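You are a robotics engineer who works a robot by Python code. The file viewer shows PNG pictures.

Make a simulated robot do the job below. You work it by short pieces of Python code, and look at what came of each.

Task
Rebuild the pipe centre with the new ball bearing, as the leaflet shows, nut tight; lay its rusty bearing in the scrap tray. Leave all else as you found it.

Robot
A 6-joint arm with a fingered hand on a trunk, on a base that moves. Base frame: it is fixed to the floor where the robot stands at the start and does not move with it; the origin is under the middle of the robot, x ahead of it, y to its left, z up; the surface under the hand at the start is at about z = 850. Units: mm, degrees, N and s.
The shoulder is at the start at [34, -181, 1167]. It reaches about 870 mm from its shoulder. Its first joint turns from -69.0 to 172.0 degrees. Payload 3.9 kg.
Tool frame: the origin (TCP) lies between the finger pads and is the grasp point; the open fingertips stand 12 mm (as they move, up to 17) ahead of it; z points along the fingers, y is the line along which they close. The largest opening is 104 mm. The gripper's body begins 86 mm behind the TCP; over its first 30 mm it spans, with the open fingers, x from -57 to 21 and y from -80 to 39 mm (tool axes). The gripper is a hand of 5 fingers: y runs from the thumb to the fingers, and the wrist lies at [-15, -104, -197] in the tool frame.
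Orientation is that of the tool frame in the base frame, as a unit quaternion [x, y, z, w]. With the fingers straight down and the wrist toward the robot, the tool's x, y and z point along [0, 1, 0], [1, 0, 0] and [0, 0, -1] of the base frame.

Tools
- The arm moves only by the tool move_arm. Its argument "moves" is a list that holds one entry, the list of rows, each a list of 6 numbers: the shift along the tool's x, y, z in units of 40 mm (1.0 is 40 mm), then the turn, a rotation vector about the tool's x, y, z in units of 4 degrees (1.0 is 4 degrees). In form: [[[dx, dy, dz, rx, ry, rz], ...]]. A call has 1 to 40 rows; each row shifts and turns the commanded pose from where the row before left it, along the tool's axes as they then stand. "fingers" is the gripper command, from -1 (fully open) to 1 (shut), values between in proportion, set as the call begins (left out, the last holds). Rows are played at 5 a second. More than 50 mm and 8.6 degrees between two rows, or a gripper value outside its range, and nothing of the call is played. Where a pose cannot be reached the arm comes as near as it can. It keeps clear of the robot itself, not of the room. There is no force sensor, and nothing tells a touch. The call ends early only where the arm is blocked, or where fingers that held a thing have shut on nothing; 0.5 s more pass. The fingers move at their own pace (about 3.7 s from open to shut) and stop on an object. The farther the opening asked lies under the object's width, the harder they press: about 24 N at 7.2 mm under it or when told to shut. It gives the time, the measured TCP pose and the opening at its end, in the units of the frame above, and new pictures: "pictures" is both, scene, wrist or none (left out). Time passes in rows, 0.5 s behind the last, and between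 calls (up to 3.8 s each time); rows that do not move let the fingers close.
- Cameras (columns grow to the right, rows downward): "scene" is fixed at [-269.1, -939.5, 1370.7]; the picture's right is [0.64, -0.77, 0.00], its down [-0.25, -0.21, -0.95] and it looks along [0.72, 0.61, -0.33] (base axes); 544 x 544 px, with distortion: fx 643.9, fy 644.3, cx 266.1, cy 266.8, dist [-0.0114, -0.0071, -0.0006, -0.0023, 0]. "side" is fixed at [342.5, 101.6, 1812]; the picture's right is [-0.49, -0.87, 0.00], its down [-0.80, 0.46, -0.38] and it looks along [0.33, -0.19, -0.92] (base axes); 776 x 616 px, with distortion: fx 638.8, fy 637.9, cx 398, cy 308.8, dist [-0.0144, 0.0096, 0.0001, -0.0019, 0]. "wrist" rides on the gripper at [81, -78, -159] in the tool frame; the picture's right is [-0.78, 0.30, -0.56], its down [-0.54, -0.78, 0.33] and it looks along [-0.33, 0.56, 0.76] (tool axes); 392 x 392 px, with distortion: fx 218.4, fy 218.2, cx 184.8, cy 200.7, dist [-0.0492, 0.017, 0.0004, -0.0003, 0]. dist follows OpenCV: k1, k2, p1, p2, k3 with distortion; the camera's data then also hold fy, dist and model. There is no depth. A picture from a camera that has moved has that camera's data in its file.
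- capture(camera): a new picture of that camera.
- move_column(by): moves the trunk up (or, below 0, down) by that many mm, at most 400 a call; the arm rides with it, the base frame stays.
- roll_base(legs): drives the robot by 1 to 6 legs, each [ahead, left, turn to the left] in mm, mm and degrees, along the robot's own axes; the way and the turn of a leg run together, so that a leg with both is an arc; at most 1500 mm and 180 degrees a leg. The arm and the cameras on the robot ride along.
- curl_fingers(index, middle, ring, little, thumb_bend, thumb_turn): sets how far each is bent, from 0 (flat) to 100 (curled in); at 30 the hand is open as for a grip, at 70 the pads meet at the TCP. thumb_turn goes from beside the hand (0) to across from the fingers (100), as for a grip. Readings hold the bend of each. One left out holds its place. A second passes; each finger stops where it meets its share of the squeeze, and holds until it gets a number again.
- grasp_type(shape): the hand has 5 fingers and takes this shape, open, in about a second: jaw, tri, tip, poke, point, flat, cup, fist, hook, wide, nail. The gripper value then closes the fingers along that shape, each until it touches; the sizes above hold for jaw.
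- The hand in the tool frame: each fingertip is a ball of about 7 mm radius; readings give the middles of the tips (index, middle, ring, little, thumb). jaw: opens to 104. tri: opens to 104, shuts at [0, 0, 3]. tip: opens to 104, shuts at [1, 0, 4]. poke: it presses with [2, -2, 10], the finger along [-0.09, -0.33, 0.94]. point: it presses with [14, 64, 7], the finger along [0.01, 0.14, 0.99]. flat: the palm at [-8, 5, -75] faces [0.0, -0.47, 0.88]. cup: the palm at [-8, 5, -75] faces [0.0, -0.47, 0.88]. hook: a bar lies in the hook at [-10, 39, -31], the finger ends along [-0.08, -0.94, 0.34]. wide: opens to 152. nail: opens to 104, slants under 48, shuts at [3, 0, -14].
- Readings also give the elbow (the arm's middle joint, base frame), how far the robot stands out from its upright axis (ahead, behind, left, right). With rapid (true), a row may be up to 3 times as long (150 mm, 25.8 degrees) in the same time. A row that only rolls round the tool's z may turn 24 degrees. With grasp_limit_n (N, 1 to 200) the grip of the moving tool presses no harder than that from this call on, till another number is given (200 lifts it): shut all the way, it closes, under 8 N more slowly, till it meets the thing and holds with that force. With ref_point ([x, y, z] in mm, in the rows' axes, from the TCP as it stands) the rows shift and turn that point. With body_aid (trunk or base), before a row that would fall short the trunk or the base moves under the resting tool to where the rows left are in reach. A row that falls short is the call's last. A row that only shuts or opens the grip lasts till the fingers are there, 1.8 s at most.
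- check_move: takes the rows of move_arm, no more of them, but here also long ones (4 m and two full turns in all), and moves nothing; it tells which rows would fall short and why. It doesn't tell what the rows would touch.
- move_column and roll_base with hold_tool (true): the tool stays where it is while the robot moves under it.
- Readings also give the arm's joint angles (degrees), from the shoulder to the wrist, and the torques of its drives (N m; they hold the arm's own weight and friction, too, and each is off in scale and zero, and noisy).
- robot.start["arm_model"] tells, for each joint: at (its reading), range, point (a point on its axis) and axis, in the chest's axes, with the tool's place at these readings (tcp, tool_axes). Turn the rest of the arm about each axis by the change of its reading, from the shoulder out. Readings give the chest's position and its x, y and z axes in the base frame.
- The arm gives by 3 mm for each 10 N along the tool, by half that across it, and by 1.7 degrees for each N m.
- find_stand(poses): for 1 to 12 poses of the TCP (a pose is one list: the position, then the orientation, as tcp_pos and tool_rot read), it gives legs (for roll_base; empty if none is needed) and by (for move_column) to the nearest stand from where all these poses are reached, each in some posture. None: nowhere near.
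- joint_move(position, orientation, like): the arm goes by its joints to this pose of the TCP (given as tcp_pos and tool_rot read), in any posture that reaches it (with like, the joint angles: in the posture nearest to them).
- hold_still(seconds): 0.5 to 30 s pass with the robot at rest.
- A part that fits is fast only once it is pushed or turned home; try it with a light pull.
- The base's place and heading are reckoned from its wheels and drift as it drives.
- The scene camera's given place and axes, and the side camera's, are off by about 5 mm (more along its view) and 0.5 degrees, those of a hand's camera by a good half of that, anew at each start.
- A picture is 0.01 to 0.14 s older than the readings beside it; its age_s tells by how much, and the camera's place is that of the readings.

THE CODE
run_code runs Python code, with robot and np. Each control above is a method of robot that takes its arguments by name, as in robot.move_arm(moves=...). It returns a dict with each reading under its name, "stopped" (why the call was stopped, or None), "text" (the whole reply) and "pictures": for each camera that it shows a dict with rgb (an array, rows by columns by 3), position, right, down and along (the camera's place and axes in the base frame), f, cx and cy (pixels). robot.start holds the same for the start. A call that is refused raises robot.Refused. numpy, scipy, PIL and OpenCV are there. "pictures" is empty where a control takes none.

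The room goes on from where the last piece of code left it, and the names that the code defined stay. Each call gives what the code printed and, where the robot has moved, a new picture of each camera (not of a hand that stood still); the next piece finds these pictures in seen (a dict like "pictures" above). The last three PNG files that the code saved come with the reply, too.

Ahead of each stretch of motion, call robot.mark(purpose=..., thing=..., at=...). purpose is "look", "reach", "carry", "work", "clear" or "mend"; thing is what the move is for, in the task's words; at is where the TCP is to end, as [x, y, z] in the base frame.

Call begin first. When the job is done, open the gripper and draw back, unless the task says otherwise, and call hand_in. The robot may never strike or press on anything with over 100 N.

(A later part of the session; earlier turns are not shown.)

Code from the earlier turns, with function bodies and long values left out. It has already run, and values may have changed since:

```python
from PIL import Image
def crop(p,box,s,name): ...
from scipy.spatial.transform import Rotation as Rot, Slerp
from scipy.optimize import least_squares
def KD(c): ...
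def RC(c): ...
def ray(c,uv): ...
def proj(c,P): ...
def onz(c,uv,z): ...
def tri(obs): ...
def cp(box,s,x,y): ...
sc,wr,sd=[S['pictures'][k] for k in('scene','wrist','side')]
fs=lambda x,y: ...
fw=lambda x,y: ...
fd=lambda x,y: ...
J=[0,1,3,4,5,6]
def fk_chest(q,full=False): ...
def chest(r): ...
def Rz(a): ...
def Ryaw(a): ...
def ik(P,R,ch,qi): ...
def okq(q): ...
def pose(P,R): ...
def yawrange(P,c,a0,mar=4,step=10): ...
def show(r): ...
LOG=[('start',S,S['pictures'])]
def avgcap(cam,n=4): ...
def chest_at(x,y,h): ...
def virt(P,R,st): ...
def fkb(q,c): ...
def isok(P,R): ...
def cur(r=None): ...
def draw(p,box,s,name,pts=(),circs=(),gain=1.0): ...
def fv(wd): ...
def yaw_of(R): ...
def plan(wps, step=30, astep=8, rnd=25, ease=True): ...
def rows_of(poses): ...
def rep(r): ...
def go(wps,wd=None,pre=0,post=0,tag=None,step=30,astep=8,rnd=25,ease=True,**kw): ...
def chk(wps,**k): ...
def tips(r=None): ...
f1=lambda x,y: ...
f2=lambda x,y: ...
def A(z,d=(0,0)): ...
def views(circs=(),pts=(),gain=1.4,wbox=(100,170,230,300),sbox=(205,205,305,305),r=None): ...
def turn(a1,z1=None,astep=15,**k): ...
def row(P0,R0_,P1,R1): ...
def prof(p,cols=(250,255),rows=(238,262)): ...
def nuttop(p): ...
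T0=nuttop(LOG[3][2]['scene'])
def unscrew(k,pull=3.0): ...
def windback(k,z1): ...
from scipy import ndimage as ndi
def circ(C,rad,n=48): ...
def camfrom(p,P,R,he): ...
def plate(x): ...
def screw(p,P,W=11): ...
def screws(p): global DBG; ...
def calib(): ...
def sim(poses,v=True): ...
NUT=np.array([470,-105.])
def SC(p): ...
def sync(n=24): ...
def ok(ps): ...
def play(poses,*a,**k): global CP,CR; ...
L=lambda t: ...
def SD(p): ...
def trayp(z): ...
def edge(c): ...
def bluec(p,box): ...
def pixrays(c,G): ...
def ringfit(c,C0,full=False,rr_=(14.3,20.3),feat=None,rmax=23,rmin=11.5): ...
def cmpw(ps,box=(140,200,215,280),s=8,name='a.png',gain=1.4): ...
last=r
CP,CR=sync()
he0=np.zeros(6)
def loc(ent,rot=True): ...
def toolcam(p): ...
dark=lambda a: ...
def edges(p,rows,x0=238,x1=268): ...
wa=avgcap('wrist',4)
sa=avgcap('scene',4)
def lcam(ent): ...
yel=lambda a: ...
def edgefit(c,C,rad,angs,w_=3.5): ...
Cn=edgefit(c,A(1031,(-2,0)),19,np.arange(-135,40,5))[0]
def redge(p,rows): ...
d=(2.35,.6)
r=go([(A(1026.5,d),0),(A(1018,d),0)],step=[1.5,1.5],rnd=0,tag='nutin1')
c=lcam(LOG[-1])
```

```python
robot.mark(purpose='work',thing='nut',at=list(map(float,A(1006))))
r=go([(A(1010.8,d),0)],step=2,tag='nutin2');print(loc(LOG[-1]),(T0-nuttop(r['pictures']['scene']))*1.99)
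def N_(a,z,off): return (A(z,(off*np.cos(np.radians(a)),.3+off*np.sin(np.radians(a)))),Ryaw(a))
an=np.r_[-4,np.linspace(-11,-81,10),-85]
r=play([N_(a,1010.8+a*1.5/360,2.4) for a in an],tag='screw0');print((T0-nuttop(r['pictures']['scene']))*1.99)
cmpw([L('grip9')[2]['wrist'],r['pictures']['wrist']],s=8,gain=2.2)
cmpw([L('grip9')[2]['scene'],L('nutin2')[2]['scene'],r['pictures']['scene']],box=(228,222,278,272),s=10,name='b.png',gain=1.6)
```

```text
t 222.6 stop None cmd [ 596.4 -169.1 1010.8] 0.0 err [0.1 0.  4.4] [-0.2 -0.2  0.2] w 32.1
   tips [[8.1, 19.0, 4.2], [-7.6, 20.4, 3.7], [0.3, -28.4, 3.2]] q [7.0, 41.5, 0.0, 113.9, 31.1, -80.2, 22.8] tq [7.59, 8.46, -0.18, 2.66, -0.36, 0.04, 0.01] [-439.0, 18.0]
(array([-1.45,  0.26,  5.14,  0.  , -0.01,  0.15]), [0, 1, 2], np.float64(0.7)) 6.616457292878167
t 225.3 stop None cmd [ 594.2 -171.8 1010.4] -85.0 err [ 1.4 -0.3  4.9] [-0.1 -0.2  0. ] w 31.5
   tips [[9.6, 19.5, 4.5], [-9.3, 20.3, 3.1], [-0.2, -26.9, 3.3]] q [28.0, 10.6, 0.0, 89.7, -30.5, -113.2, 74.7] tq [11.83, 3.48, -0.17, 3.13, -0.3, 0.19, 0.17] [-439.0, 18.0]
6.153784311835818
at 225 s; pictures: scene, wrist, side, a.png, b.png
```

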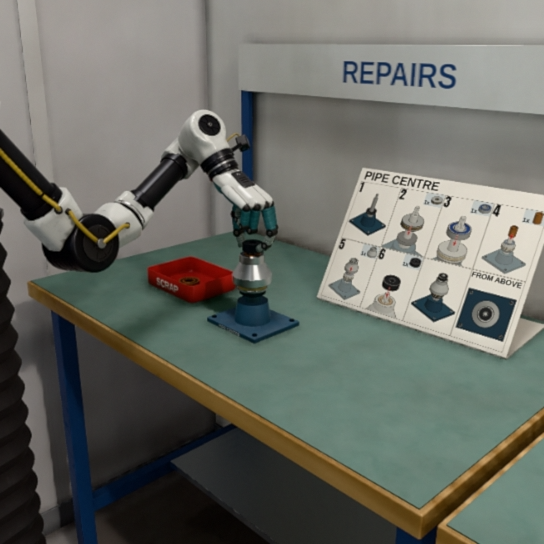

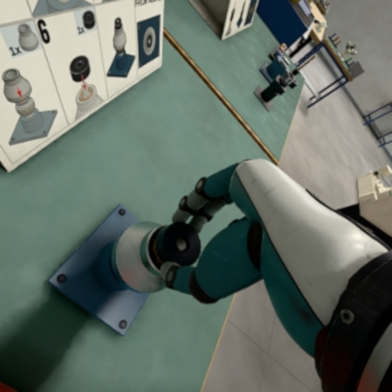

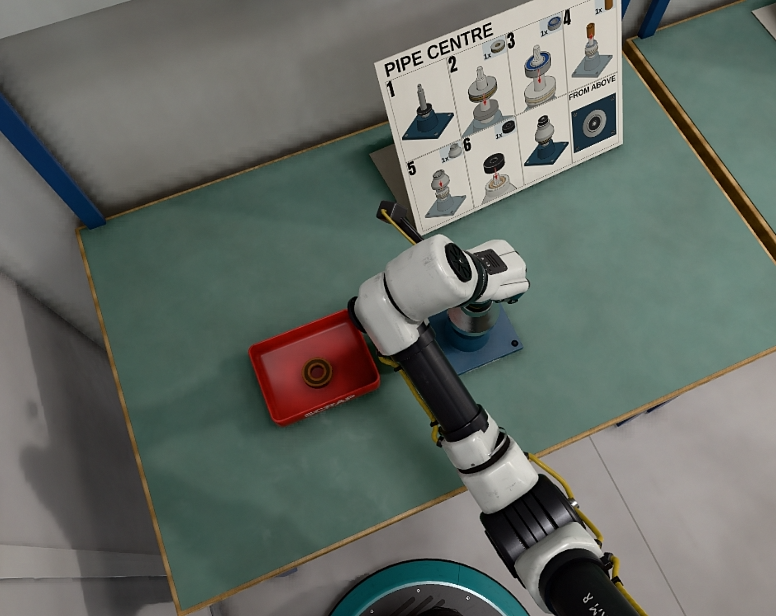

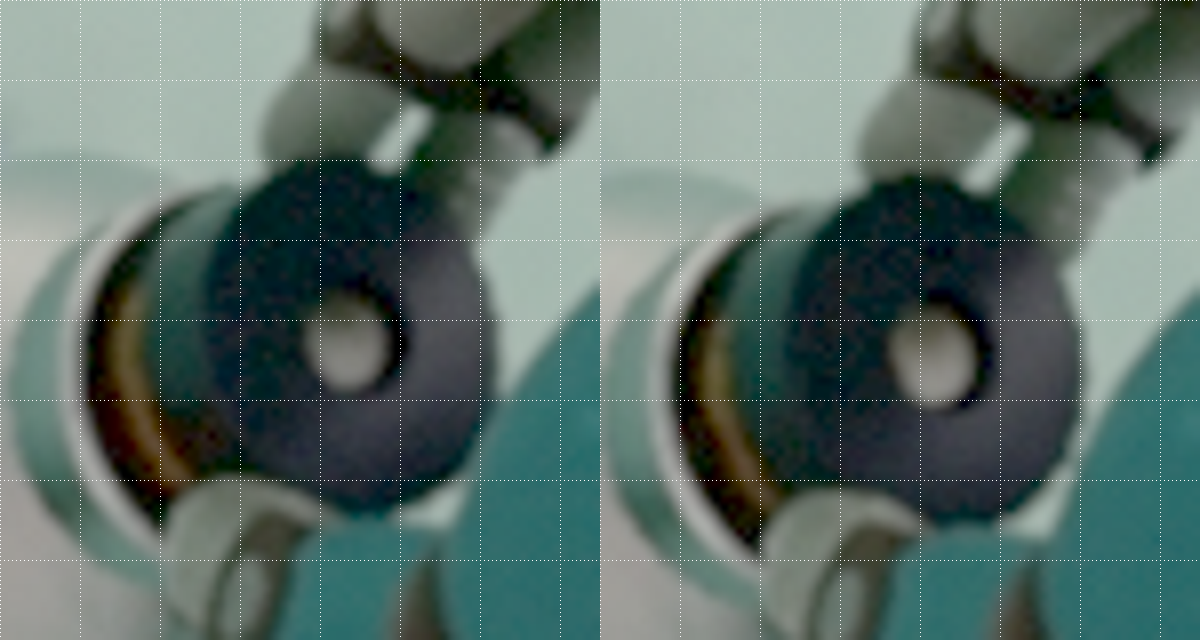

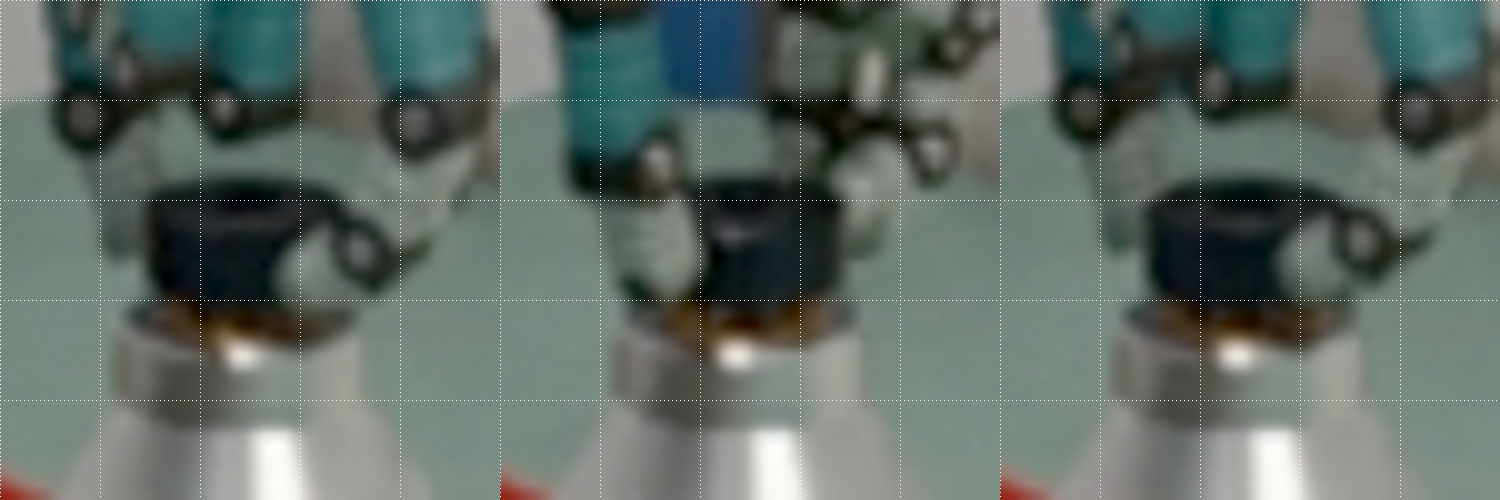

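```python
def Pn(a,z): return A(z,(.4,.3+.6*np.clip((abs(a)-68)/20,0,1)*np.sign(a)))
def windup(k,z1):
    z=CP[2];ang=[-79,-72,-65,-48,-26,-4,18,40,58,67,75,83,90];zs=[(z+z1)/2]+[z1]*12
    return play([(Pn(a,z_),Ryaw(a)) for a,z_ in zip(ang,zs)],wd=49,pre=1,tag=f'wind{k}')
def screwin(k,F=14,push=1.2):
    play([],wd=0,post=1,tag=f'sgrip{k}',grasp_limit_n=F)
    z=CP[2];ang=[84,76,68,54,38,22,6,-10,-26,-42,-56,-66,-74,-80,-85];dz=[push/4,push/2]+[push*.6]*10+[push*.8,push,push]
    r=play([(Pn(a,z-d_),Ryaw(a)) for a,d_ in zip(ang,dz)],tag=f'screw{k}')
    h=(T0-nuttop(r['pictures']['scene']))*1.99;print('   nut height',round(h,2));return h
h=6.15;k=0
r=play([(CP+[0,0,2.5],CR)],wd=49,tag='relax')
while k<4:
    k+=1;r=windup(k,1006.5+h);print('   free height',round((T0-nuttop(r['pictures']['scene']))*1.99,2))
    h1=screwin(k);dd=h-h1;h=h1
    if dd<.35 or dd>1.4:break
views([(A(1009+h),19)])
```

```text
t 225.9 stop None cmd [ 594.2 -171.8 1012.9] -85.0 err [ 1.1  0.9 -0.4] [ 0.1  0.1 -0.2] w 37.8
   tips [[9.2, 23.3, 3.7], [-9.6, 23.2, 4.3], [-0.2, -31.3, 3.0]] q [28.1, 10.4, 0.0, 89.4, -30.5, -113.2, 74.8] tq [13.99, 3.01, 0.07, 5.51, -1.22, 0.36, 0.13] [-439.0, 18.0]
t 230.0 stop None cmd [ 594.4 -168.8 1012.6] 90.0 err [-0.3 -0.2  0.1] [ 0.2  0.2 -0.1] w 49.4
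   tips [[9.2, 32.2, 4.3], [-8.7, 31.4, 3.9], [-0.7, -32.2, 2.9]] q [33.3, 40.6, 0.0, 79.5, 76.6, -109.5, -73.9] tq [14.42, 8.85, -0.02, 4.59, 0.12, 0.16, 0.01] [-439.0, 18.0]
   free height 6.12
t 231.6 stop None cmd [ 594.4 -168.8 1012.6] 90.0 err [-0.1 -0.4  0.1] [ 0.2  0.2 -0.1] w 33.1
   tips [[9.0, 23.5, 3.5], [-8.1, 22.6, 4.2], [-0.2, -25.2, 3.3]] q [33.3, 40.6, 0.0, 79.5, 76.6, -109.5, -73.9] tq [14.08, 8.82, 0.14, 5.25, 0.15, 0.31, 0.14] [-439.0, 18.0]
t 235.0 stop None cmd [ 594.4 -169.9 1011.4] -85.0 err [-0.9 -0.9  0.3] [-0.1 -0.3  0. ] w 31.4
   tips [[8.6, 21.8, 3.6], [-8.5, 22.0, 3.8], [-2.3, -25.1, 2.7]] q [27.5, 10.3, 0.0, 90.1, -30.8, -112.9, 74.9] tq [16.18, 4.73, -0.07, 5.6, -1.67, 0.95, 0.3] [-439.0, 18.0]
   nut height 5.13
t 239.0 stop None cmd [ 594.4 -168.8 1011.6] 90.0 err [ 0.6  0.2 -1. ] [0.5 0.1 0.2] w 49.9
   tips [[9.2, 32.0, 3.9], [-8.2, 31.8, 4.7], [0.1, -32.6, 2.8]] q [33.2, 40.5, 0.0, 79.2, 76.8, -109.4, -74.4] tq [14.2, 8.9, -0.15, 4.72, 0.11, 0.2, 0.08] [-439.0, 18.0]
   free height 5.02
t 240.5 stop None cmd [ 594.4 -168.8 1011.6] 90.0 err [ 1.7 -1.6 -0.4] [0.3 0.1 0. ] w 33.2
   tips [[8.8, 22.1, 4.6], [-8.7, 22.7, 4.1], [-0.1, -25.5, 2.5]] q [33.2, 40.6, 0.0, 79.3, 76.6, -109.4, -74.2] tq [13.85, 8.75, -0.05, 5.53, 0.18, 0.41, 0.1] [-439.0, 18.0]
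t 244.0 stop None cmd [ 594.4 -169.9 1010.4] -85.0 err [-0.4 -0.6  0.7] [-0.2 -0.1 -0.1] w 31.0
   tips [[8.8, 22.1, 4.6], [-9.5, 22.3, 3.2], [-1.6, -25.1, 2.9]] q [27.6, 10.1, 0.0, 89.6, -31.1, -112.8, 74.9] tq [15.94, 4.27, 0.24, 5.52, -1.66, 1.01, 0.29] [-439.0, 18.0]
   nut height 4.32
t 248.0 stop None cmd [ 594.4 -168.8 1010.8] 90.0 err [ 1.1 -0.9  1.4] [0.2 0.3 0.1] w 49.0
   tips [[8.2, 31.5, 3.4], [-9.7, 31.3, 4.0], [0.2, -33.0, 3.4]] q [33.5, 40.4, 0.0, 79.0, 76.4, -109.7, -74.4] tq [13.88, 9.59, -0.03, 5.23, 0.13, 0.28, 0.17] [-439.0, 18.0]
   free height 4.46
t 249.5 stop None cmd [ 594.4 -168.8 1010.8] 90.0 err [ 0.7 -0.8  1.1] [ 0.2  0.3 -0.1] w 32.4
   tips [[10.0, 23.1, 4.2], [-7.6, 22.1, 3.8], [-0.3, -25.0, 3.3]] q [33.3, 40.5, 0.0, 79.3, 76.5, -109.5, -74.1] tq [13.68, 9.38, -0.19, 5.06, 0.22, 0.16, 0.08] [-439.0, 18.0]
t 252.9 stop None cmd [ 594.4 -169.9 1009.6] -85.0 err [-1.9  0.4  0.5] [-0.1 -0.1 -0.3] w 31.0
   tips [[8.7, 21.7, 4.6], [-9.1, 20.8, 3.2], [-1.6, -25.0, 2.7]] q [27.6, 10.2, 0.0, 89.7, -30.9, -113.0, 75.0] tq [16.33, 4.06, 0.05, 5.88, -1.51, 1.08, 0.31] [-439.0, 18.0]
   nut height 3.35
t 256.9 stop None cmd [ 594.4 -168.8 1009.9] 90.0 err [ 1.3 -0.4  1.2] [ 0.3  0.1 -0.1] w 49.0
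   tips [[9.0, 30.3, 3.9], [-8.5, 31.0, 3.8], [-0.1, -32.8, 2.9]] q [33.1, 40.5, 0.0, 79.3, 76.5, -109.3, -74.2] tq [13.55, 9.3, -0.11, 5.08, 0.3, 0.36, 0.14] [-439.0, 18.0]
   free height 3.26
t 258.4 stop None cmd [ 594.4 -168.8 1009.9] 90.0 err [ 1.1 -0.7  1. ] [ 0.2  0.1 -0.3] w 31.2
   tips [[9.4, 22.9, 3.6], [-7.7, 22.7, 3.9], [-0.1, -25.0, 2.7]] q [33.1, 40.5, 0.0, 79.4, 76.5, -109.2, -74.1] tq [14.3, 8.72, -0.04, 5.24, 0.36, 0.19, 0.18] [-439.0, 18.0]
t 261.9 stop None cmd [ 594.4 -169.9 1008.7] -85.0 err [-0.8 -0.6  0.6] [-0.3 -0.1 -0.2] w 30.5
   tips [[9.2, 22.1, 3.4], [-9.3, 21.2, 3.9], [-1.4, -25.7, 2.3]] q [27.5, 10.1, 0.0, 89.5, -31.1, -112.8, 75.0] tq [15.54, 4.38, -0.13, 5.75, -1.5, 1.27, 0.34] [-439.0, 18.0]
   nut height 2.83
at 262 s; pictures: scene, wrist, side, a.png
```

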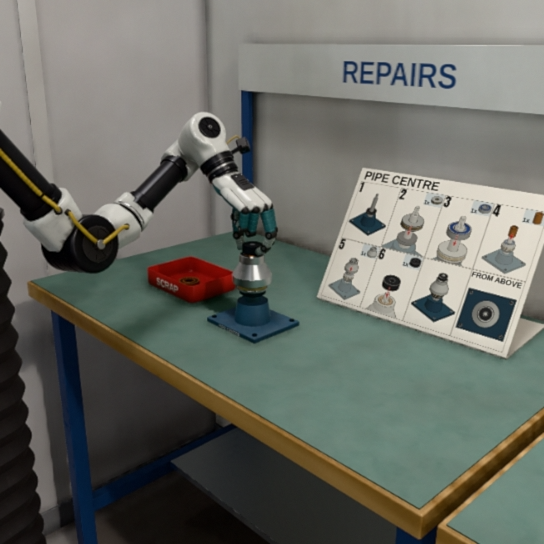

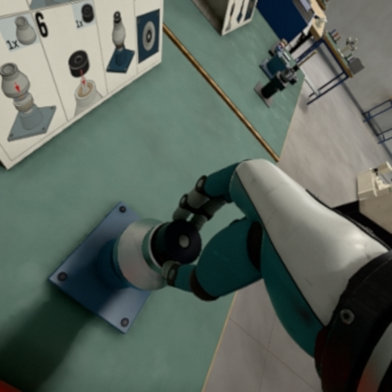

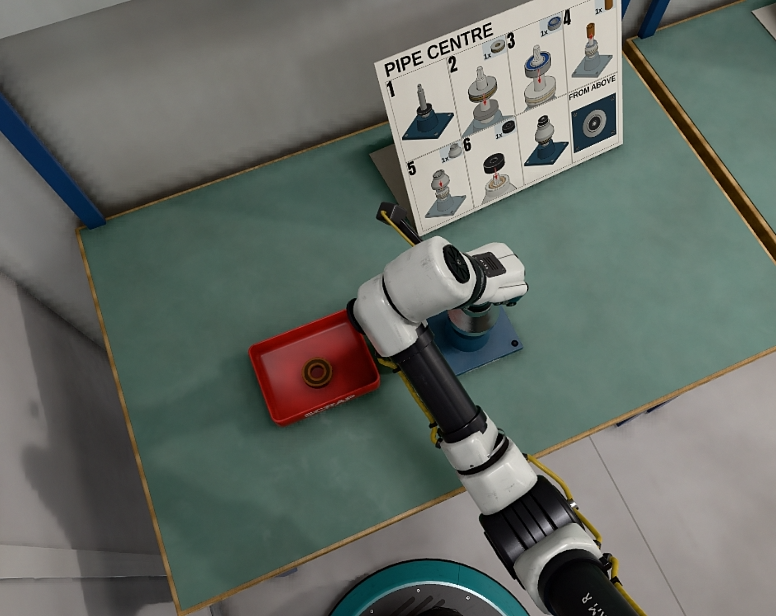

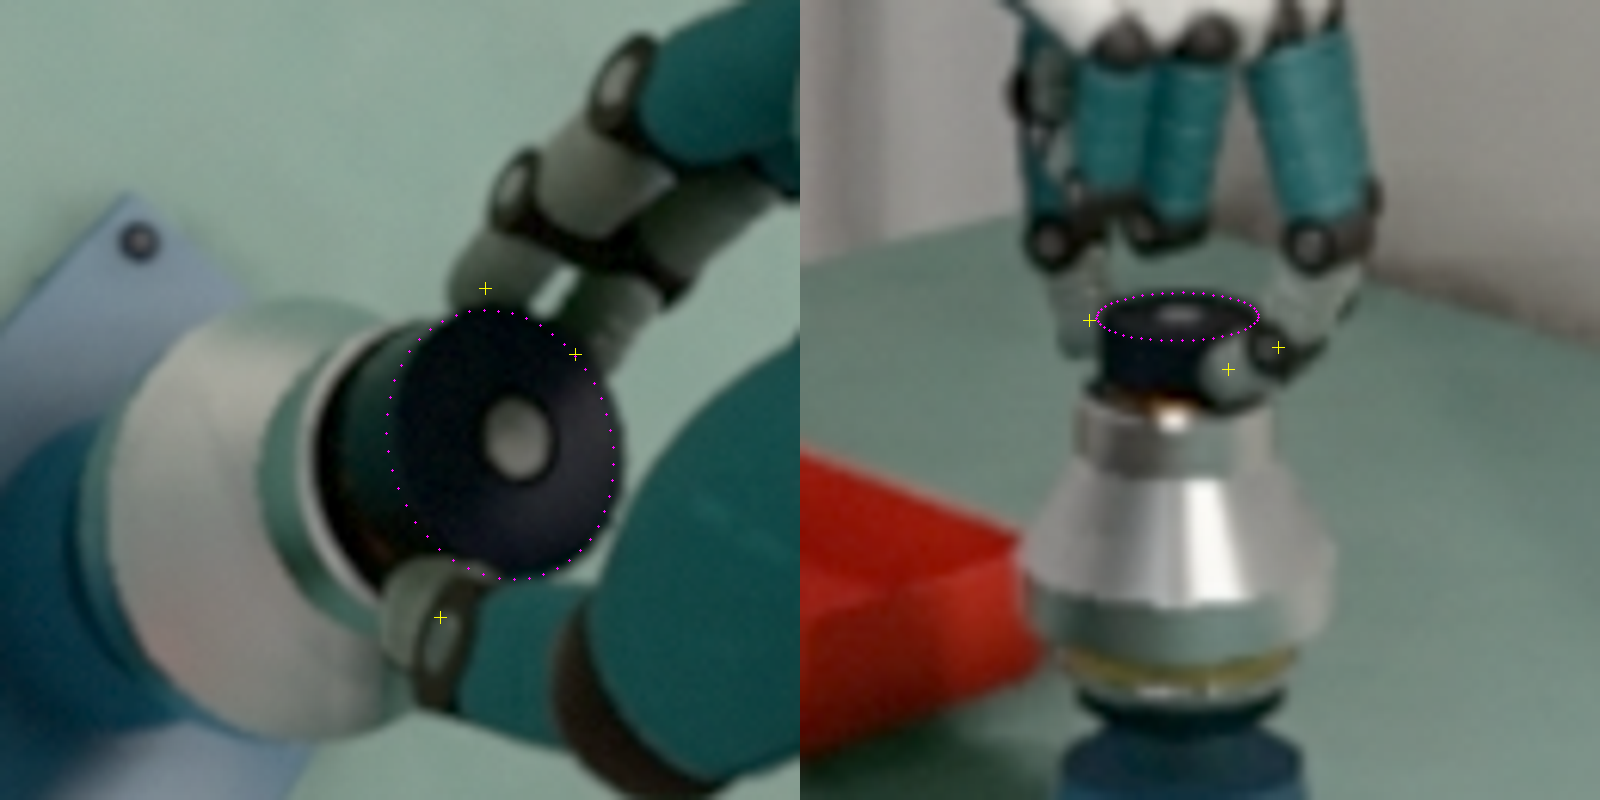

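```python
def Pn(a,z):
    t=np.clip((abs(a)-68)/20,0,1);return A(z,(-.1-(.6*t if a<0 else 0),.3+.6*t*np.sign(a)))
while k<7:
    k+=1;r=windup(k,1006.5+h);print('   free height',round((T0-nuttop(r['pictures']['scene']))*1.99,2))
    h1=screwin(k);dd=h-h1;h=h1
    if dd<.3 or dd>1.4:break
views([(A(1009+h),19)])
```

```text
t 266.1 stop None cmd [ 593.9 -168.8 1009.3] 90.0 err [ 1.9 -0.3 -0.2] [ 0.2 -0.1  0.1] w 49.5
   tips [[9.0, 32.1, 4.1], [-9.2, 31.6, 5.0], [-0.8, -32.9, 3.7]] q [33.0, 40.5, 0.0, 79.4, 76.4, -109.3, -74.6] tq [13.27, 8.41, -0.19, 4.94, 0.2, 0.29, 0.17] [-439.0, 18.0]
   free height 2.82
t 267.7 stop None cmd [ 593.9 -168.8 1009.3] 90.0 err [ 2.2 -0.2 -0.4] [ 0.1  0.1 -0.1] w 30.2
   tips [[9.1, 22.3, 4.1], [-7.8, 22.3, 4.3], [0.3, -24.5, 2.8]] q [33.0, 40.4, 0.0, 79.5, 76.2, -109.1, -74.4] tq [13.25, 9.52, -0.03, 5.06, 0.21, 0.13, 0.06] [-439.0, 18.0]
t 271.2 stop None cmd [ 593.4 -169.9 1008.1] -85.0 err [-0.1 -0.1 -0.3] [-0.1 -0.1 -0.1] w 30.1
   tips [[9.0, 22.1, 4.6], [-8.9, 22.1, 4.1], [-1.5, -25.0, 3.2]] q [27.4, 10.1, 0.0, 89.7, -30.9, -112.7, 75.0] tq [15.85, 3.6, 0.09, 5.86, -1.44, 0.63, 0.24] [-439.0, 18.0]
   nut height 1.92
t 275.1 stop None cmd [ 593.9 -168.8 1008.4] 90.0 err [0.3 1.8 0.2] [ 0.3 -0.  -0.1] w 48.8
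   tips [[9.1, 32.7, 3.2], [-8.8, 31.7, 4.4], [-0.4, -32.7, 3.2]] q [32.7, 40.7, 0.0, 79.7, 76.9, -108.9, -74.3] tq [13.77, 9.03, 0.06, 4.52, 0.07, 0.17, 0.16] [-439.0, 18.0]
   free height 1.86
t 276.7 stop None cmd [ 593.9 -168.8 1008.4] 90.0 err [-0.1  1.4 -0.1] [ 0.5  0.1 -0.2] w 30.8
   tips [[9.0, 21.4, 4.1], [-9.7, 21.9, 3.5], [0.0, -24.5, 3.4]] q [32.6, 40.7, 0.0, 79.7, 76.8, -108.8, -74.0] tq [14.01, 9.43, -0.01, 5.31, 0.19, 0.25, 0.13] [-439.0, 18.0]
t 280.1 stop None cmd [ 593.4 -169.9 1007.2] -85.0 err [0.3 0.2 0.9] [0.1 0.1 0.2] w 28.7
   tips [[9.3, 22.1, 5.6], [-9.7, 21.9, 3.5], [0.3, -25.0, 3.0]] q [27.4, 10.2, 0.0, 89.7, -30.5, -112.8, 75.0] tq [14.49, 4.45, -0.38, 6.18, -1.19, 0.46, 0.2] [-439.0, 18.0]
   nut height 1.52
t 284.3 stop None cmd [ 593.9 -168.8 1008. ] 90.0 err [1.2 0.3 1.5] [ 0.1 -0.1  0.1] w 49.3
   tips [[7.6, 32.8, 3.9], [-10.1, 31.8, 4.3], [-0.4, -33.2, 3.3]] q [33.0, 40.3, 0.0, 79.4, 76.2, -109.3, -74.5] tq [13.59, 8.91, -0.08, 5.03, 0.12, 0.29, 0.09] [-439.0, 18.0]
   free height 1.54
t 285.9 stop None cmd [ 593.9 -168.8 1008. ] 90.0 err [1.5 0.2 1. ] [-0.  -0.1  0. ] w 31.5
   tips [[8.8, 22.3, 3.7], [-9.6, 21.7, 2.9], [-0.4, -25.1, 3.0]] q [32.9, 40.3, 0.0, 79.4, 76.0, -109.2, -74.4] tq [13.91, 8.72, 0.01, 5.19, 0.2, 0.25, 0.12] [-439.0, 18.0]
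t 289.3 stop None cmd [ 593.4 -169.9 1006.8] -85.0 err [-0.2 -0.2  1.4] [ 0.1 -0.3 -0.1] w 31.0
   tips [[8.8, 22.3, 3.7], [-9.3, 20.6, 2.6], [0.3, -25.1, 3.4]] q [27.0, 10.3, 0.0, 90.0, -30.5, -112.6, 75.3] tq [15.61, 4.08, -0.24, 5.64, -1.53, 0.96, 0.29] [-439.0, 18.0]
   nut height 0.45
at 289 s; pictures: scene, wrist, side, a.png
```

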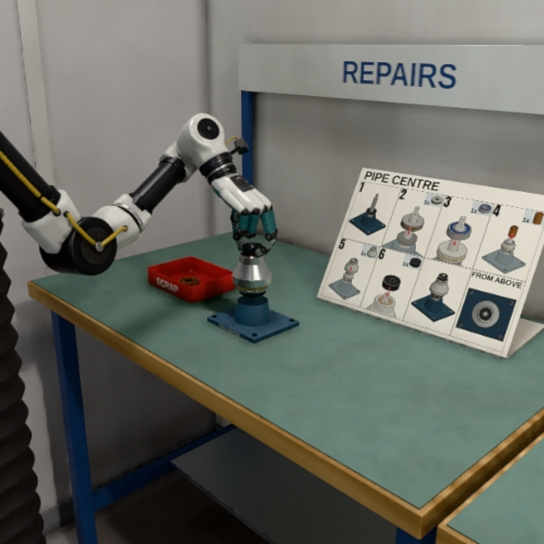

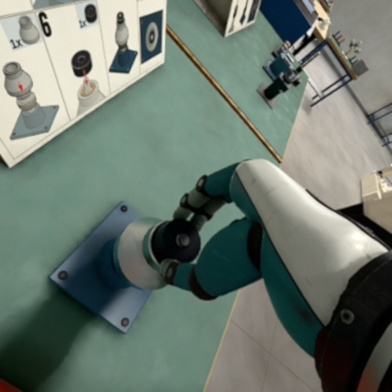

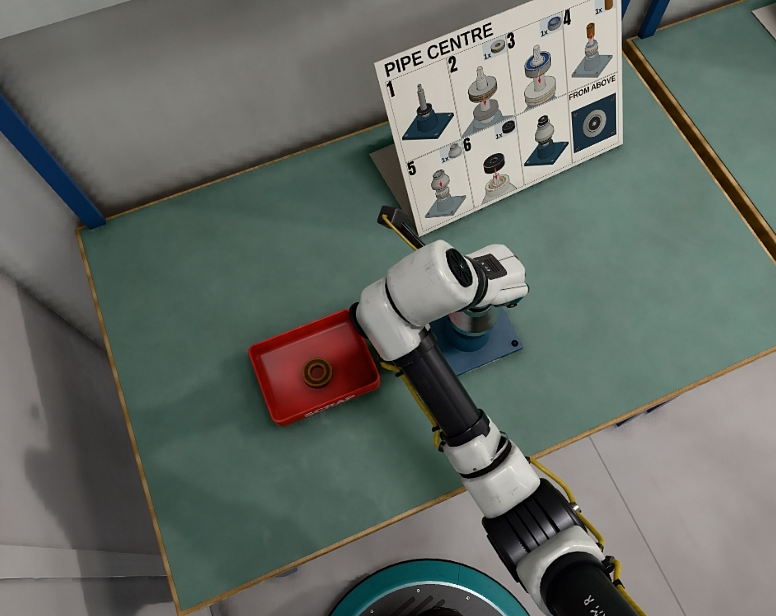

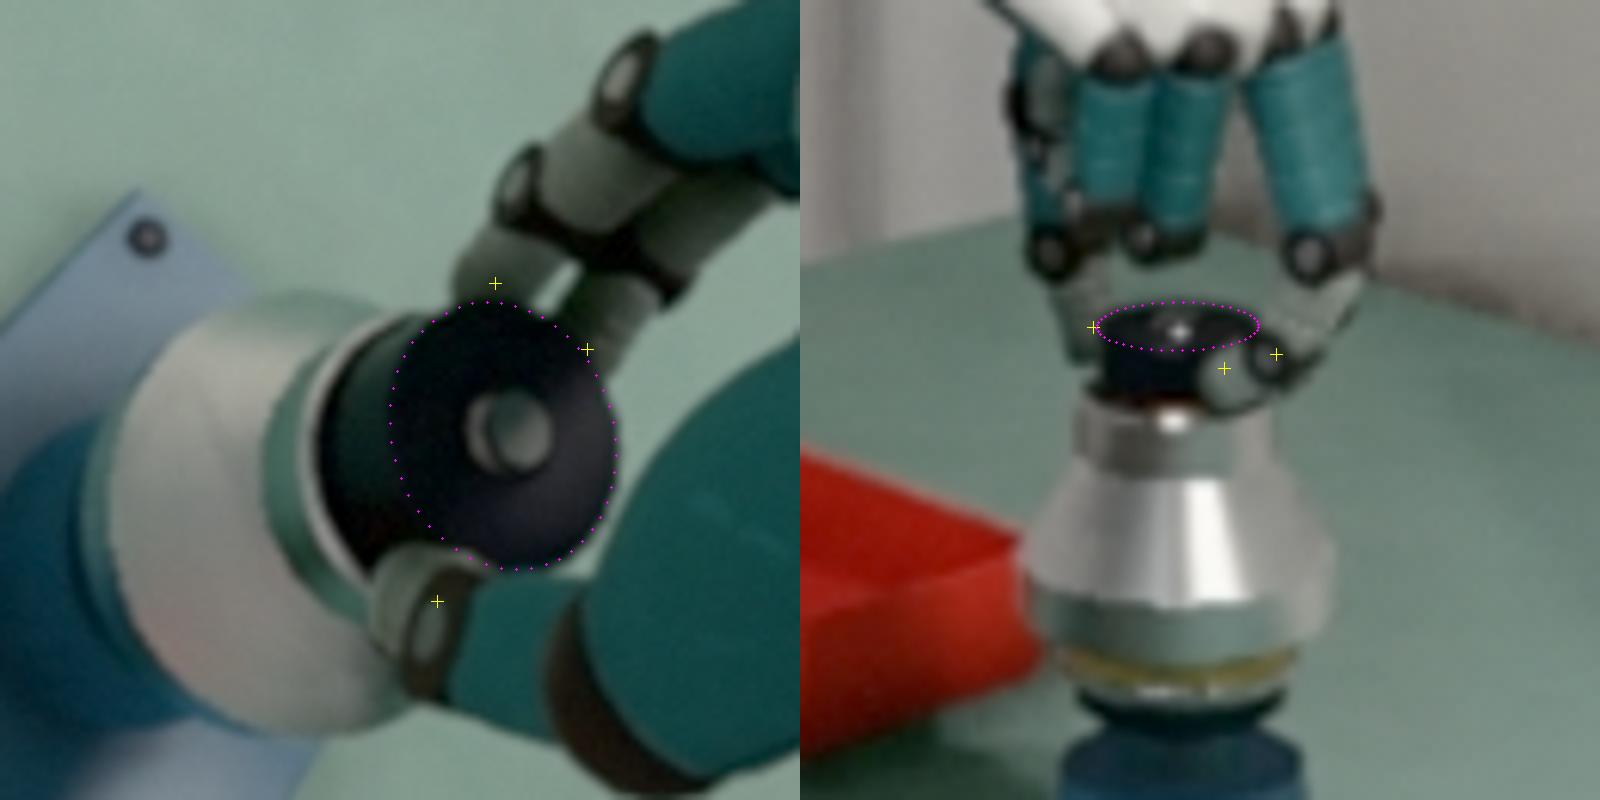

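```python
base=np.mean([L(f'back{i}')[1]['joint torques'] for i in range(1,9)],0)[J]
def wrench(r,base=base):
    q=np.array(r['joint angles']);c=chest(r);P,R=fkb(q,c);Jm=[]
    for i in J:
        q2=q.copy();q2[i]+=.01;P2,R2=fkb(q2,c);Jm.append(np.r_[(P2-P)/1000,Rot.from_matrix(R2@R.T).as_rotvec()]/np.radians(.01))
    Jm=np.array(Jm);t=np.array(r['joint torques'])[J]-base;sg=np.array([.35,.35,.3,.08,.08,.05])
    Am=np.vstack([Jm/sg[:,None],np.diag([1/20,1/20,1/20,1/.15,1/.15,1/3])])
    return np.linalg.lstsq(Am,np.r_[t/sg,np.zeros(6)],rcond=None)[0]
for i in range(8): print(i,wrench(L(f'screw{i}')[1]))
k=8;r=windup(k,1006.3);print('   free height',round((T0-nuttop(r['pictures']['scene']))*1.99,2))
play([],wd=0,post=1,tag='sgrip8',grasp_limit_n=200)
ang=[84,76,68,54,38,22,8,-4,-14,-22,-29,-36,-43,-50,-57,-64,-70,-76,-81,-85]
r=play([(Pn(a,1006.0),Ryaw(a)) for a in ang],tag='screw8')
print('height',(T0-nuttop(r['pictures']['scene']))*1.99,wrench(r),r['fingertips'])
views([(A(1009),19)])
```

```text
0 [ 1.61 -2.31 -7.29  0.13  0.04 -0.14]
1 [ 3.07 -2.14  1.62 -0.07  0.02 -0.14]
2 [ 3.16 -1.7   1.22 -0.17 -0.01 -0.12]
3 [ 3.5  -0.88  1.75 -0.1  -0.02 -0.11]
4 [ 3.99 -2.22  0.21 -0.14 -0.1  -0.06]
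5 [ 1.59  0.27  1.89 -0.09 -0.02 -0.12]
6 [ 0.32 -1.2   0.34  0.12 -0.15  0.  ]
7 [ 2.87 -1.34  0.81 -0.14 -0.05 -0.1 ]
t 293.2 stop None cmd [ 593.9 -168.8 1006.3] 90.0 err [ 1.4  0.5 -0.1] [0.3 0.2 0.1] w 49.6
   tips [[9.5, 31.6, 4.3], [-8.5, 31.6, 4.5], [-0.3, -32.8, 2.7]] q [33.0, 40.2, 0.0, 79.0, 76.2, -109.3, -74.7] tq [14.02, 9.0, -0.2, 4.49, 0.09, 0.17, 0.1] [-439.0, 18.0]
   free height 0.72
t 294.9 stop None cmd [ 593.9 -168.8 1006.3] 90.0 err [ 1.5 -1.7  0.2] [0.3 0.2 0. ] w 29.5
   tips [[9.1, 21.8, 3.4], [-8.4, 22.5, 4.8], [0.4, -24.7, 3.2]] q [33.0, 40.2, 0.0, 79.0, 76.1, -109.2, -74.6] tq [14.28, 8.88, -0.06, 4.81, 0.38, 0.06, 0.16] [-439.0, 18.0]
t 299.4 stop None cmd [ 593.4 -169.9 1006. ] -85.0 err [3.4 2.2 0.6] [-0.1 -0.1  1.2] w 26.5
   tips [[11.4, 20.2, 3.5], [-8.1, 22.8, 3.0], [-3.9, -24.4, 2.5]] q [27.0, 10.0, 0.0, 90.1, -30.7, -111.9, 74.4] tq [12.22, 4.88, -0.04, 5.58, -2.3, -1.39, 0.4] [-439.0, 18.0]
height 0.18846177693886232 [-7.28 -1.56  1.18 -0.1  -0.17 -0.59] [[11.4, 20.2, 3.5], [-8.1, 22.8, 3.0], [-24.5, -5.1, -65.2], [-36.5, -5.9, -70.1], [-3.9, -24.4, 2.5]]
at 299 s; pictures: scene, wrist, side, a.png
```

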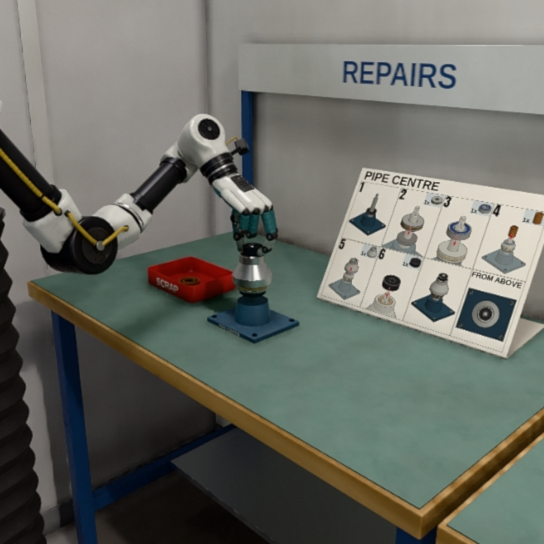

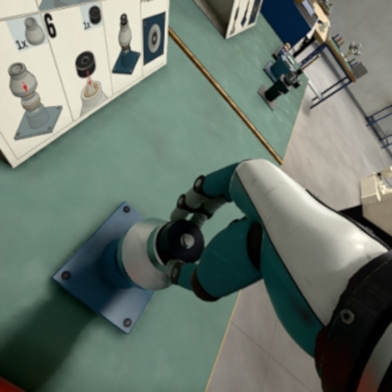

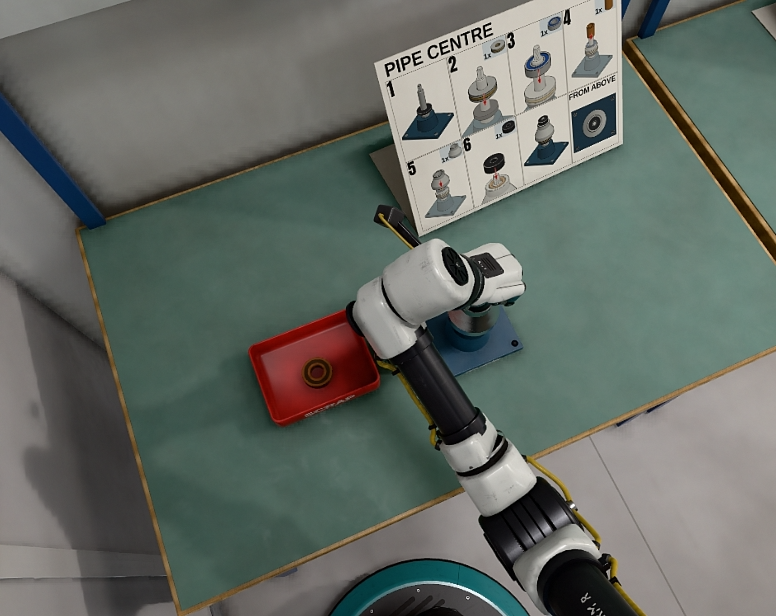

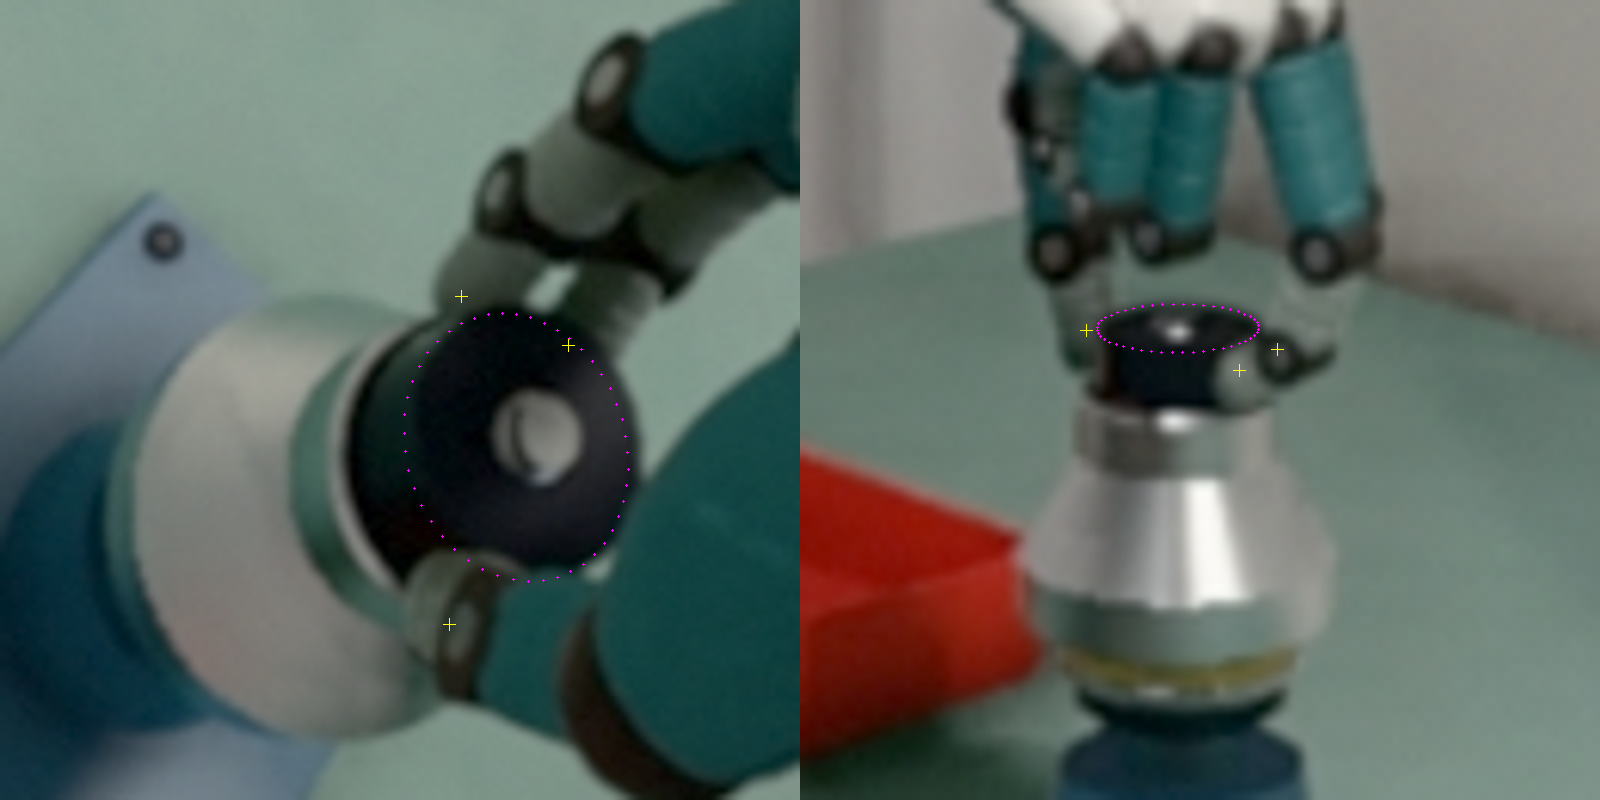

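```python
print('ref',[(t,round((T0-nuttop(L(t)[2]['scene']))*1.99,2)) for t in('overnut','gripnut','grip2','screw7','screw8')],round((T0-nuttop(seen['scene']))*1.99,2))
Pc=A(1006,(-.1,-.2))
r=play([(Pc,Ryaw(a)) for a in(-80,-70,-58,-50,-45)],wd=49,pre=1,tag='wind9')
print('free height',(T0-nuttop(r['pictures']['scene']))*1.99)
play([],wd=0,post=1,tag='sgrip9')
r=play([(Pc,Ryaw(a)) for a in(-48,-53,-59,-65,-71,-77,-82,-85)],tag='screw9')
print('height',(T0-nuttop(r['pictures']['scene']))*1.99,wrench(r))
cmpw([L('gripnut')[2]['wrist'],L('screw8')[2]['wrist'],r['pictures']['wrist']],s=7,gain=2)
```

```text
ref [('overnut', np.float64(-0.06)), ('gripnut', np.float64(-0.26)), ('grip2', np.float64(-0.21)), ('screw7', np.float64(0.45)), ('screw8', np.float64(0.19))] 0.16
t 301.7 stop None cmd [ 593.9 -169.9 1006. ] -45.0 err [ 0.7 -0.1  1.6] [ 0.   0.3 -0.1] w 49.4
   tips [[8.7, 30.6, 3.9], [-8.3, 31.6, 3.8], [-0.8, -32.7, 2.7]] q [16.4, 18.6, 0.0, 106.4, -10.5, -99.2, 47.4] tq [11.23, 5.47, 0.23, 5.92, -1.02, 0.66, 0.19] [-439.0, 18.0]
free height -0.08933551743232528
t 303.2 stop None cmd [ 593.9 -169.9 1006. ] -45.0 err [ 0.8 -0.2  1.3] [ 0.2  0.2 -0.2] w 31.6
   tips [[9.1, 20.9, 3.3], [-9.5, 20.9, 3.1], [0.2, -25.1, 2.7]] q [16.3, 18.6, 0.0, 106.4, -10.4, -99.2, 47.6] tq [12.14, 5.72, -0.13, 5.99, -0.99, 0.51, 0.12] [-439.0, 18.0]
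t 305.4 stop None cmd [ 593.9 -169.9 1006. ] -85.0 err [-3.6 -1.6  0.6] [-0.2  0.1  0.5] w 25.3
   tips [[9.8, 21.0, 4.4], [-8.5, 19.0, 2.5], [-8.1, -21.6, 2.0]] q [27.0, 10.0, 0.0, 89.7, -31.0, -112.5, 74.6] tq [18.91, 2.21, -0.12, 6.75, -0.93, 2.17, 0.86] [-439.0, 18.0]
height -0.11205289767987522 [ 9.88  3.08  2.56 -0.11 -0.04 -0.53]
at 305 s; pictures: scene, wrist, side, a.png
```

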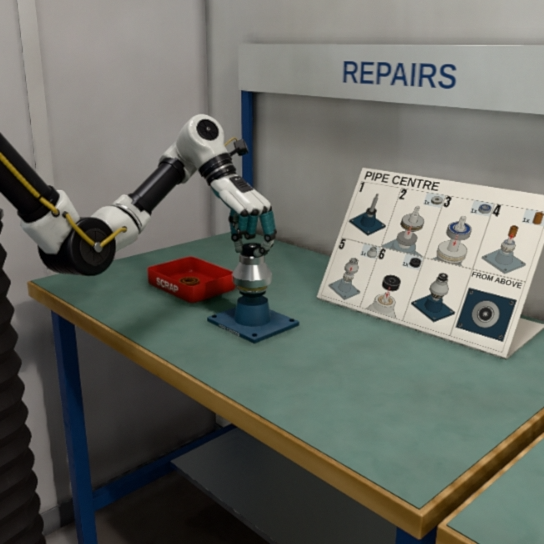

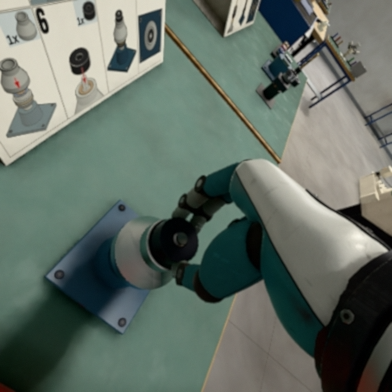

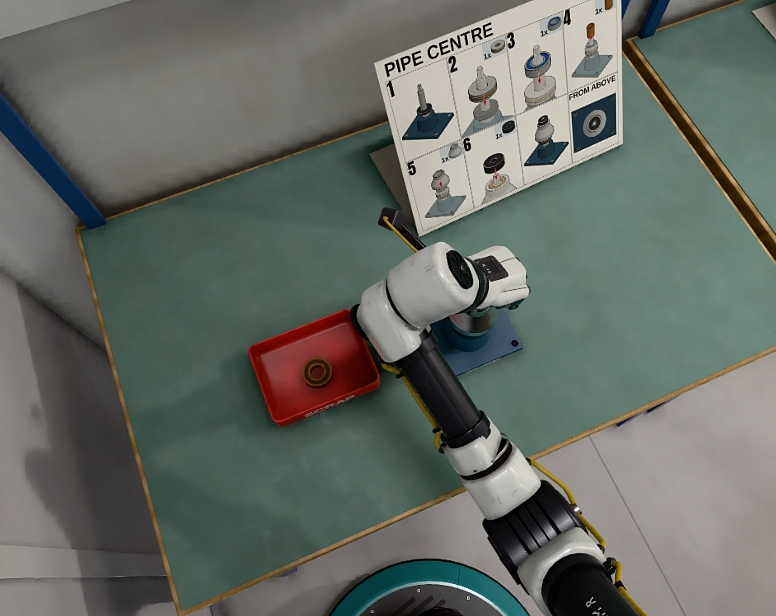

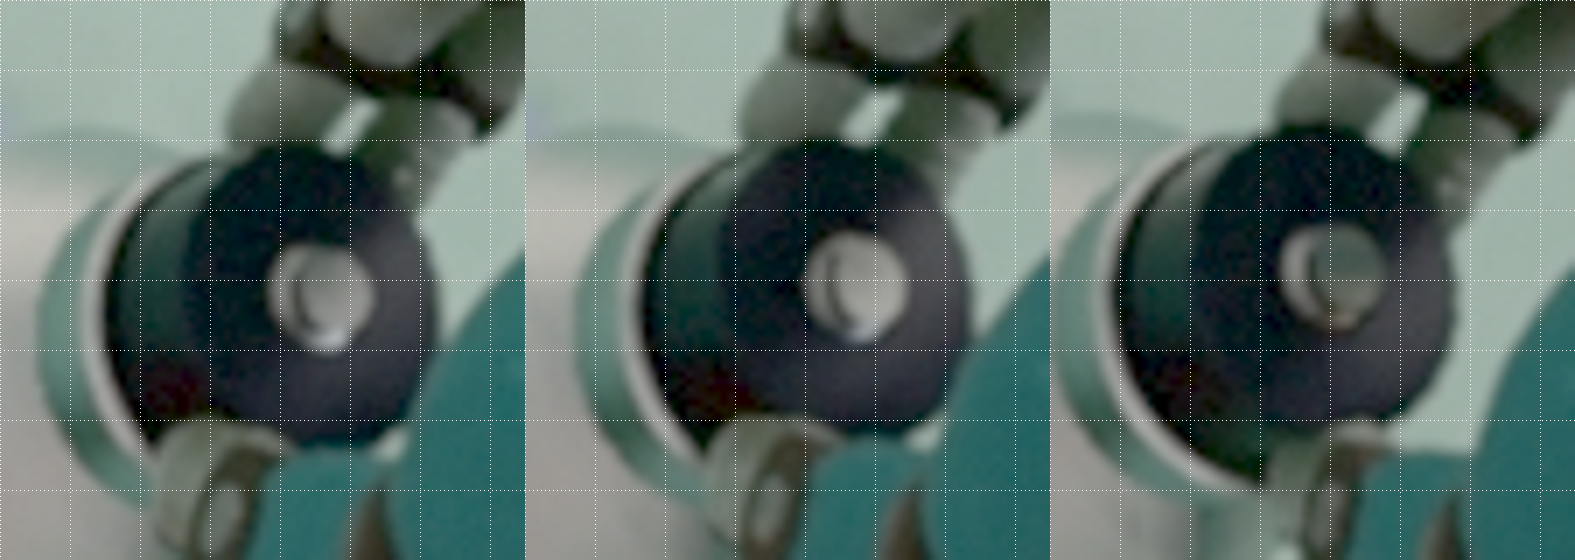

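```python
robot.mark(purpose='clear',thing='nut',at=[520,-130,1110])
r=play([],wd=58,post=1,tag='finrel')
ps=plan([(A(1022),-80),(A(1050),-50),([565,-160,1095],-18),([535,-155,1112],-10)],step=[10,16,24,24],rnd=14);sim(ps)
r=play(ps,wd=104,tag='final')
sf=robot.capture(camera='scene')['pictures']['scene'];df=robot.capture(camera='side')['pictures']['side']
print('height',(T0-nuttop(sf))*1.99)
cmpw([L('flip')[2]['scene'],sf],box=(138,232,308,348),s=4,gain=1.2)
cmpw([L('flip')[2]['scene'],sf],box=(223,235,283,303),s=10,name='b.png',gain=1.3)
cmpw([sd,df],box=(185,295,400,440),s=3,name='c.png',gain=1.2)
```

```text
t 306.9 stop None cmd [ 593.9 -169.9 1006. ] -85.0 err [ 0.  -0.5 -0.8] [-0.1 -0.  -0.2] w 57.5
   tips [[9.0, 36.4, 4.2], [-8.9, 35.8, 4.3], [0.8, -37.4, 3.4]] q [27.5, 10.0, 0.0, 89.1, -31.0, -112.5, 75.3] tq [14.32, 3.22, -0.17, 5.31, -1.14, 0.29, 0.08] [-439.0, 18.0]
n 12 min [  -4.   11.   90.  -30. -112.   41.] max [ 27.  74. 135.  43. -80.  74.] step 16.4 err 3.7 False
Traceback (most recent call last):
  File "code78", line 5, in <module>
    r=play(ps,wd=104,tag='final')
  File "code41", line 7, in play
    if not t.startswith('every row'): raise RuntimeError(t)
                                      ^^^^^^^^^^^^^^^^^^^^^
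RuntimeError: would fall short: row 12 (row 12: the arm can't take that pose from this posture; short by 4.0 mm and 1.0 degrees; another posture of the arm reaches the last pose; with body_aid the robot looks for a place from which the rows are in reach)
at 307 s; pictures: scene, wrist, side
```

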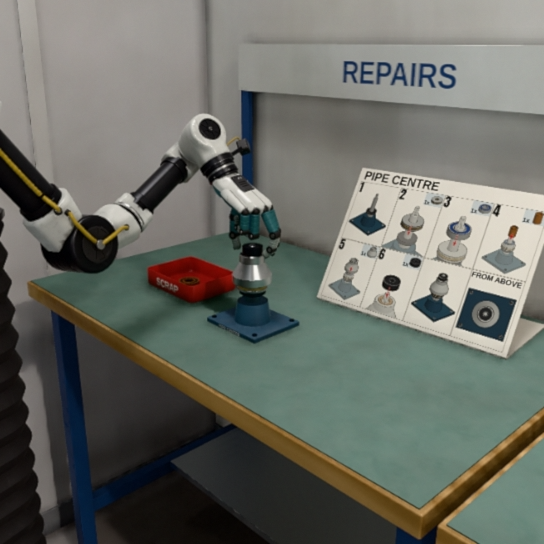

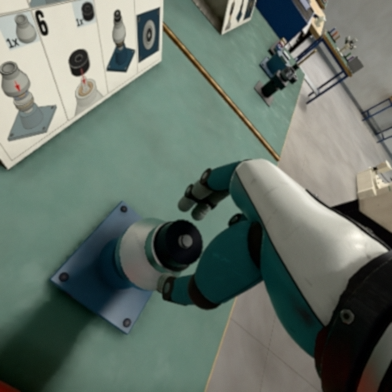

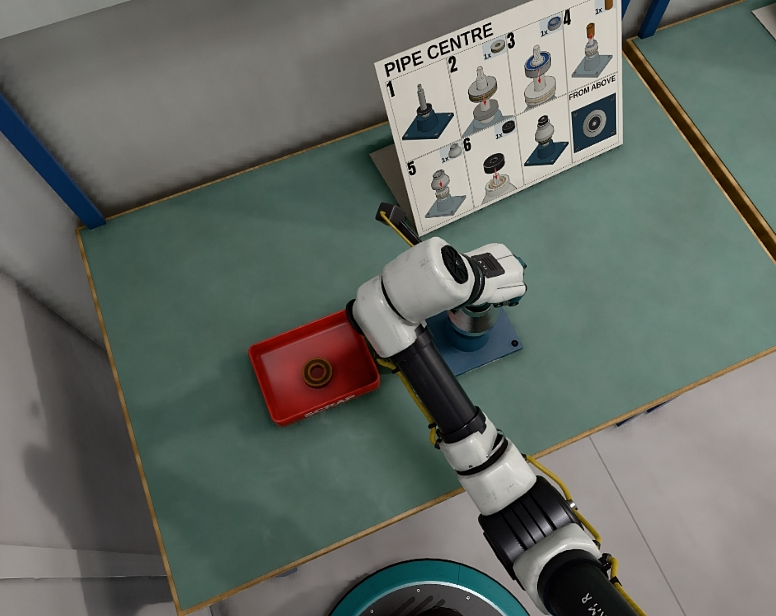

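```python
robot.mark(purpose='clear',thing='nut',at=[555,-110,1115])
ps=plan([(A(1022),-80),(A(1050),-50),([572,-140,1095],-15),([555,-110,1115],0)],step=[10,16,24,24],rnd=14);sim(ps)
r=play(ps,wd=104,tag='final')
sf=robot.capture(camera='scene')['pictures']['scene'];df=robot.capture(camera='side')['pictures']['side']
print('height',(T0-nuttop(sf))*1.99)
cmpw([L('flip')[2]['scene'],sf],box=(138,232,308,348),s=4,gain=1.2)
cmpw([L('flip')[2]['scene'],sf],box=(223,235,283,303),s=10,name='b.png',gain=1.3)
cmpw([sd,df],box=(185,295,400,440),s=3,name='c.png',gain=1.2)
```

```text
n 13 min [  15.   11.   90.  -30. -112.   31.] max [  27.   40.  131.   33. -103.   74.] step 8.2 err 0.0 True
t 310.6 stop None cmd [ 555. -110. 1115.] 0.0 err [-0.4 -0.2  1.1] [ 0.1 -0.1  0. ] w 101.0
   tips [[9.1, 57.8, 3.4], [-9.8, 59.8, 3.6], [0.1, -60.1, 2.0]] q [16.0, 37.9, 0.0, 131.7, 31.4, -104.9, 29.8] tq [10.41, 6.72, 0.02, 3.47, -0.82, 0.66, 0.08] [-439.0, 18.0]
height -0.008913997715337416
at 311 s; pictures: scene, wrist, side, a.png, b.png, c.png
```

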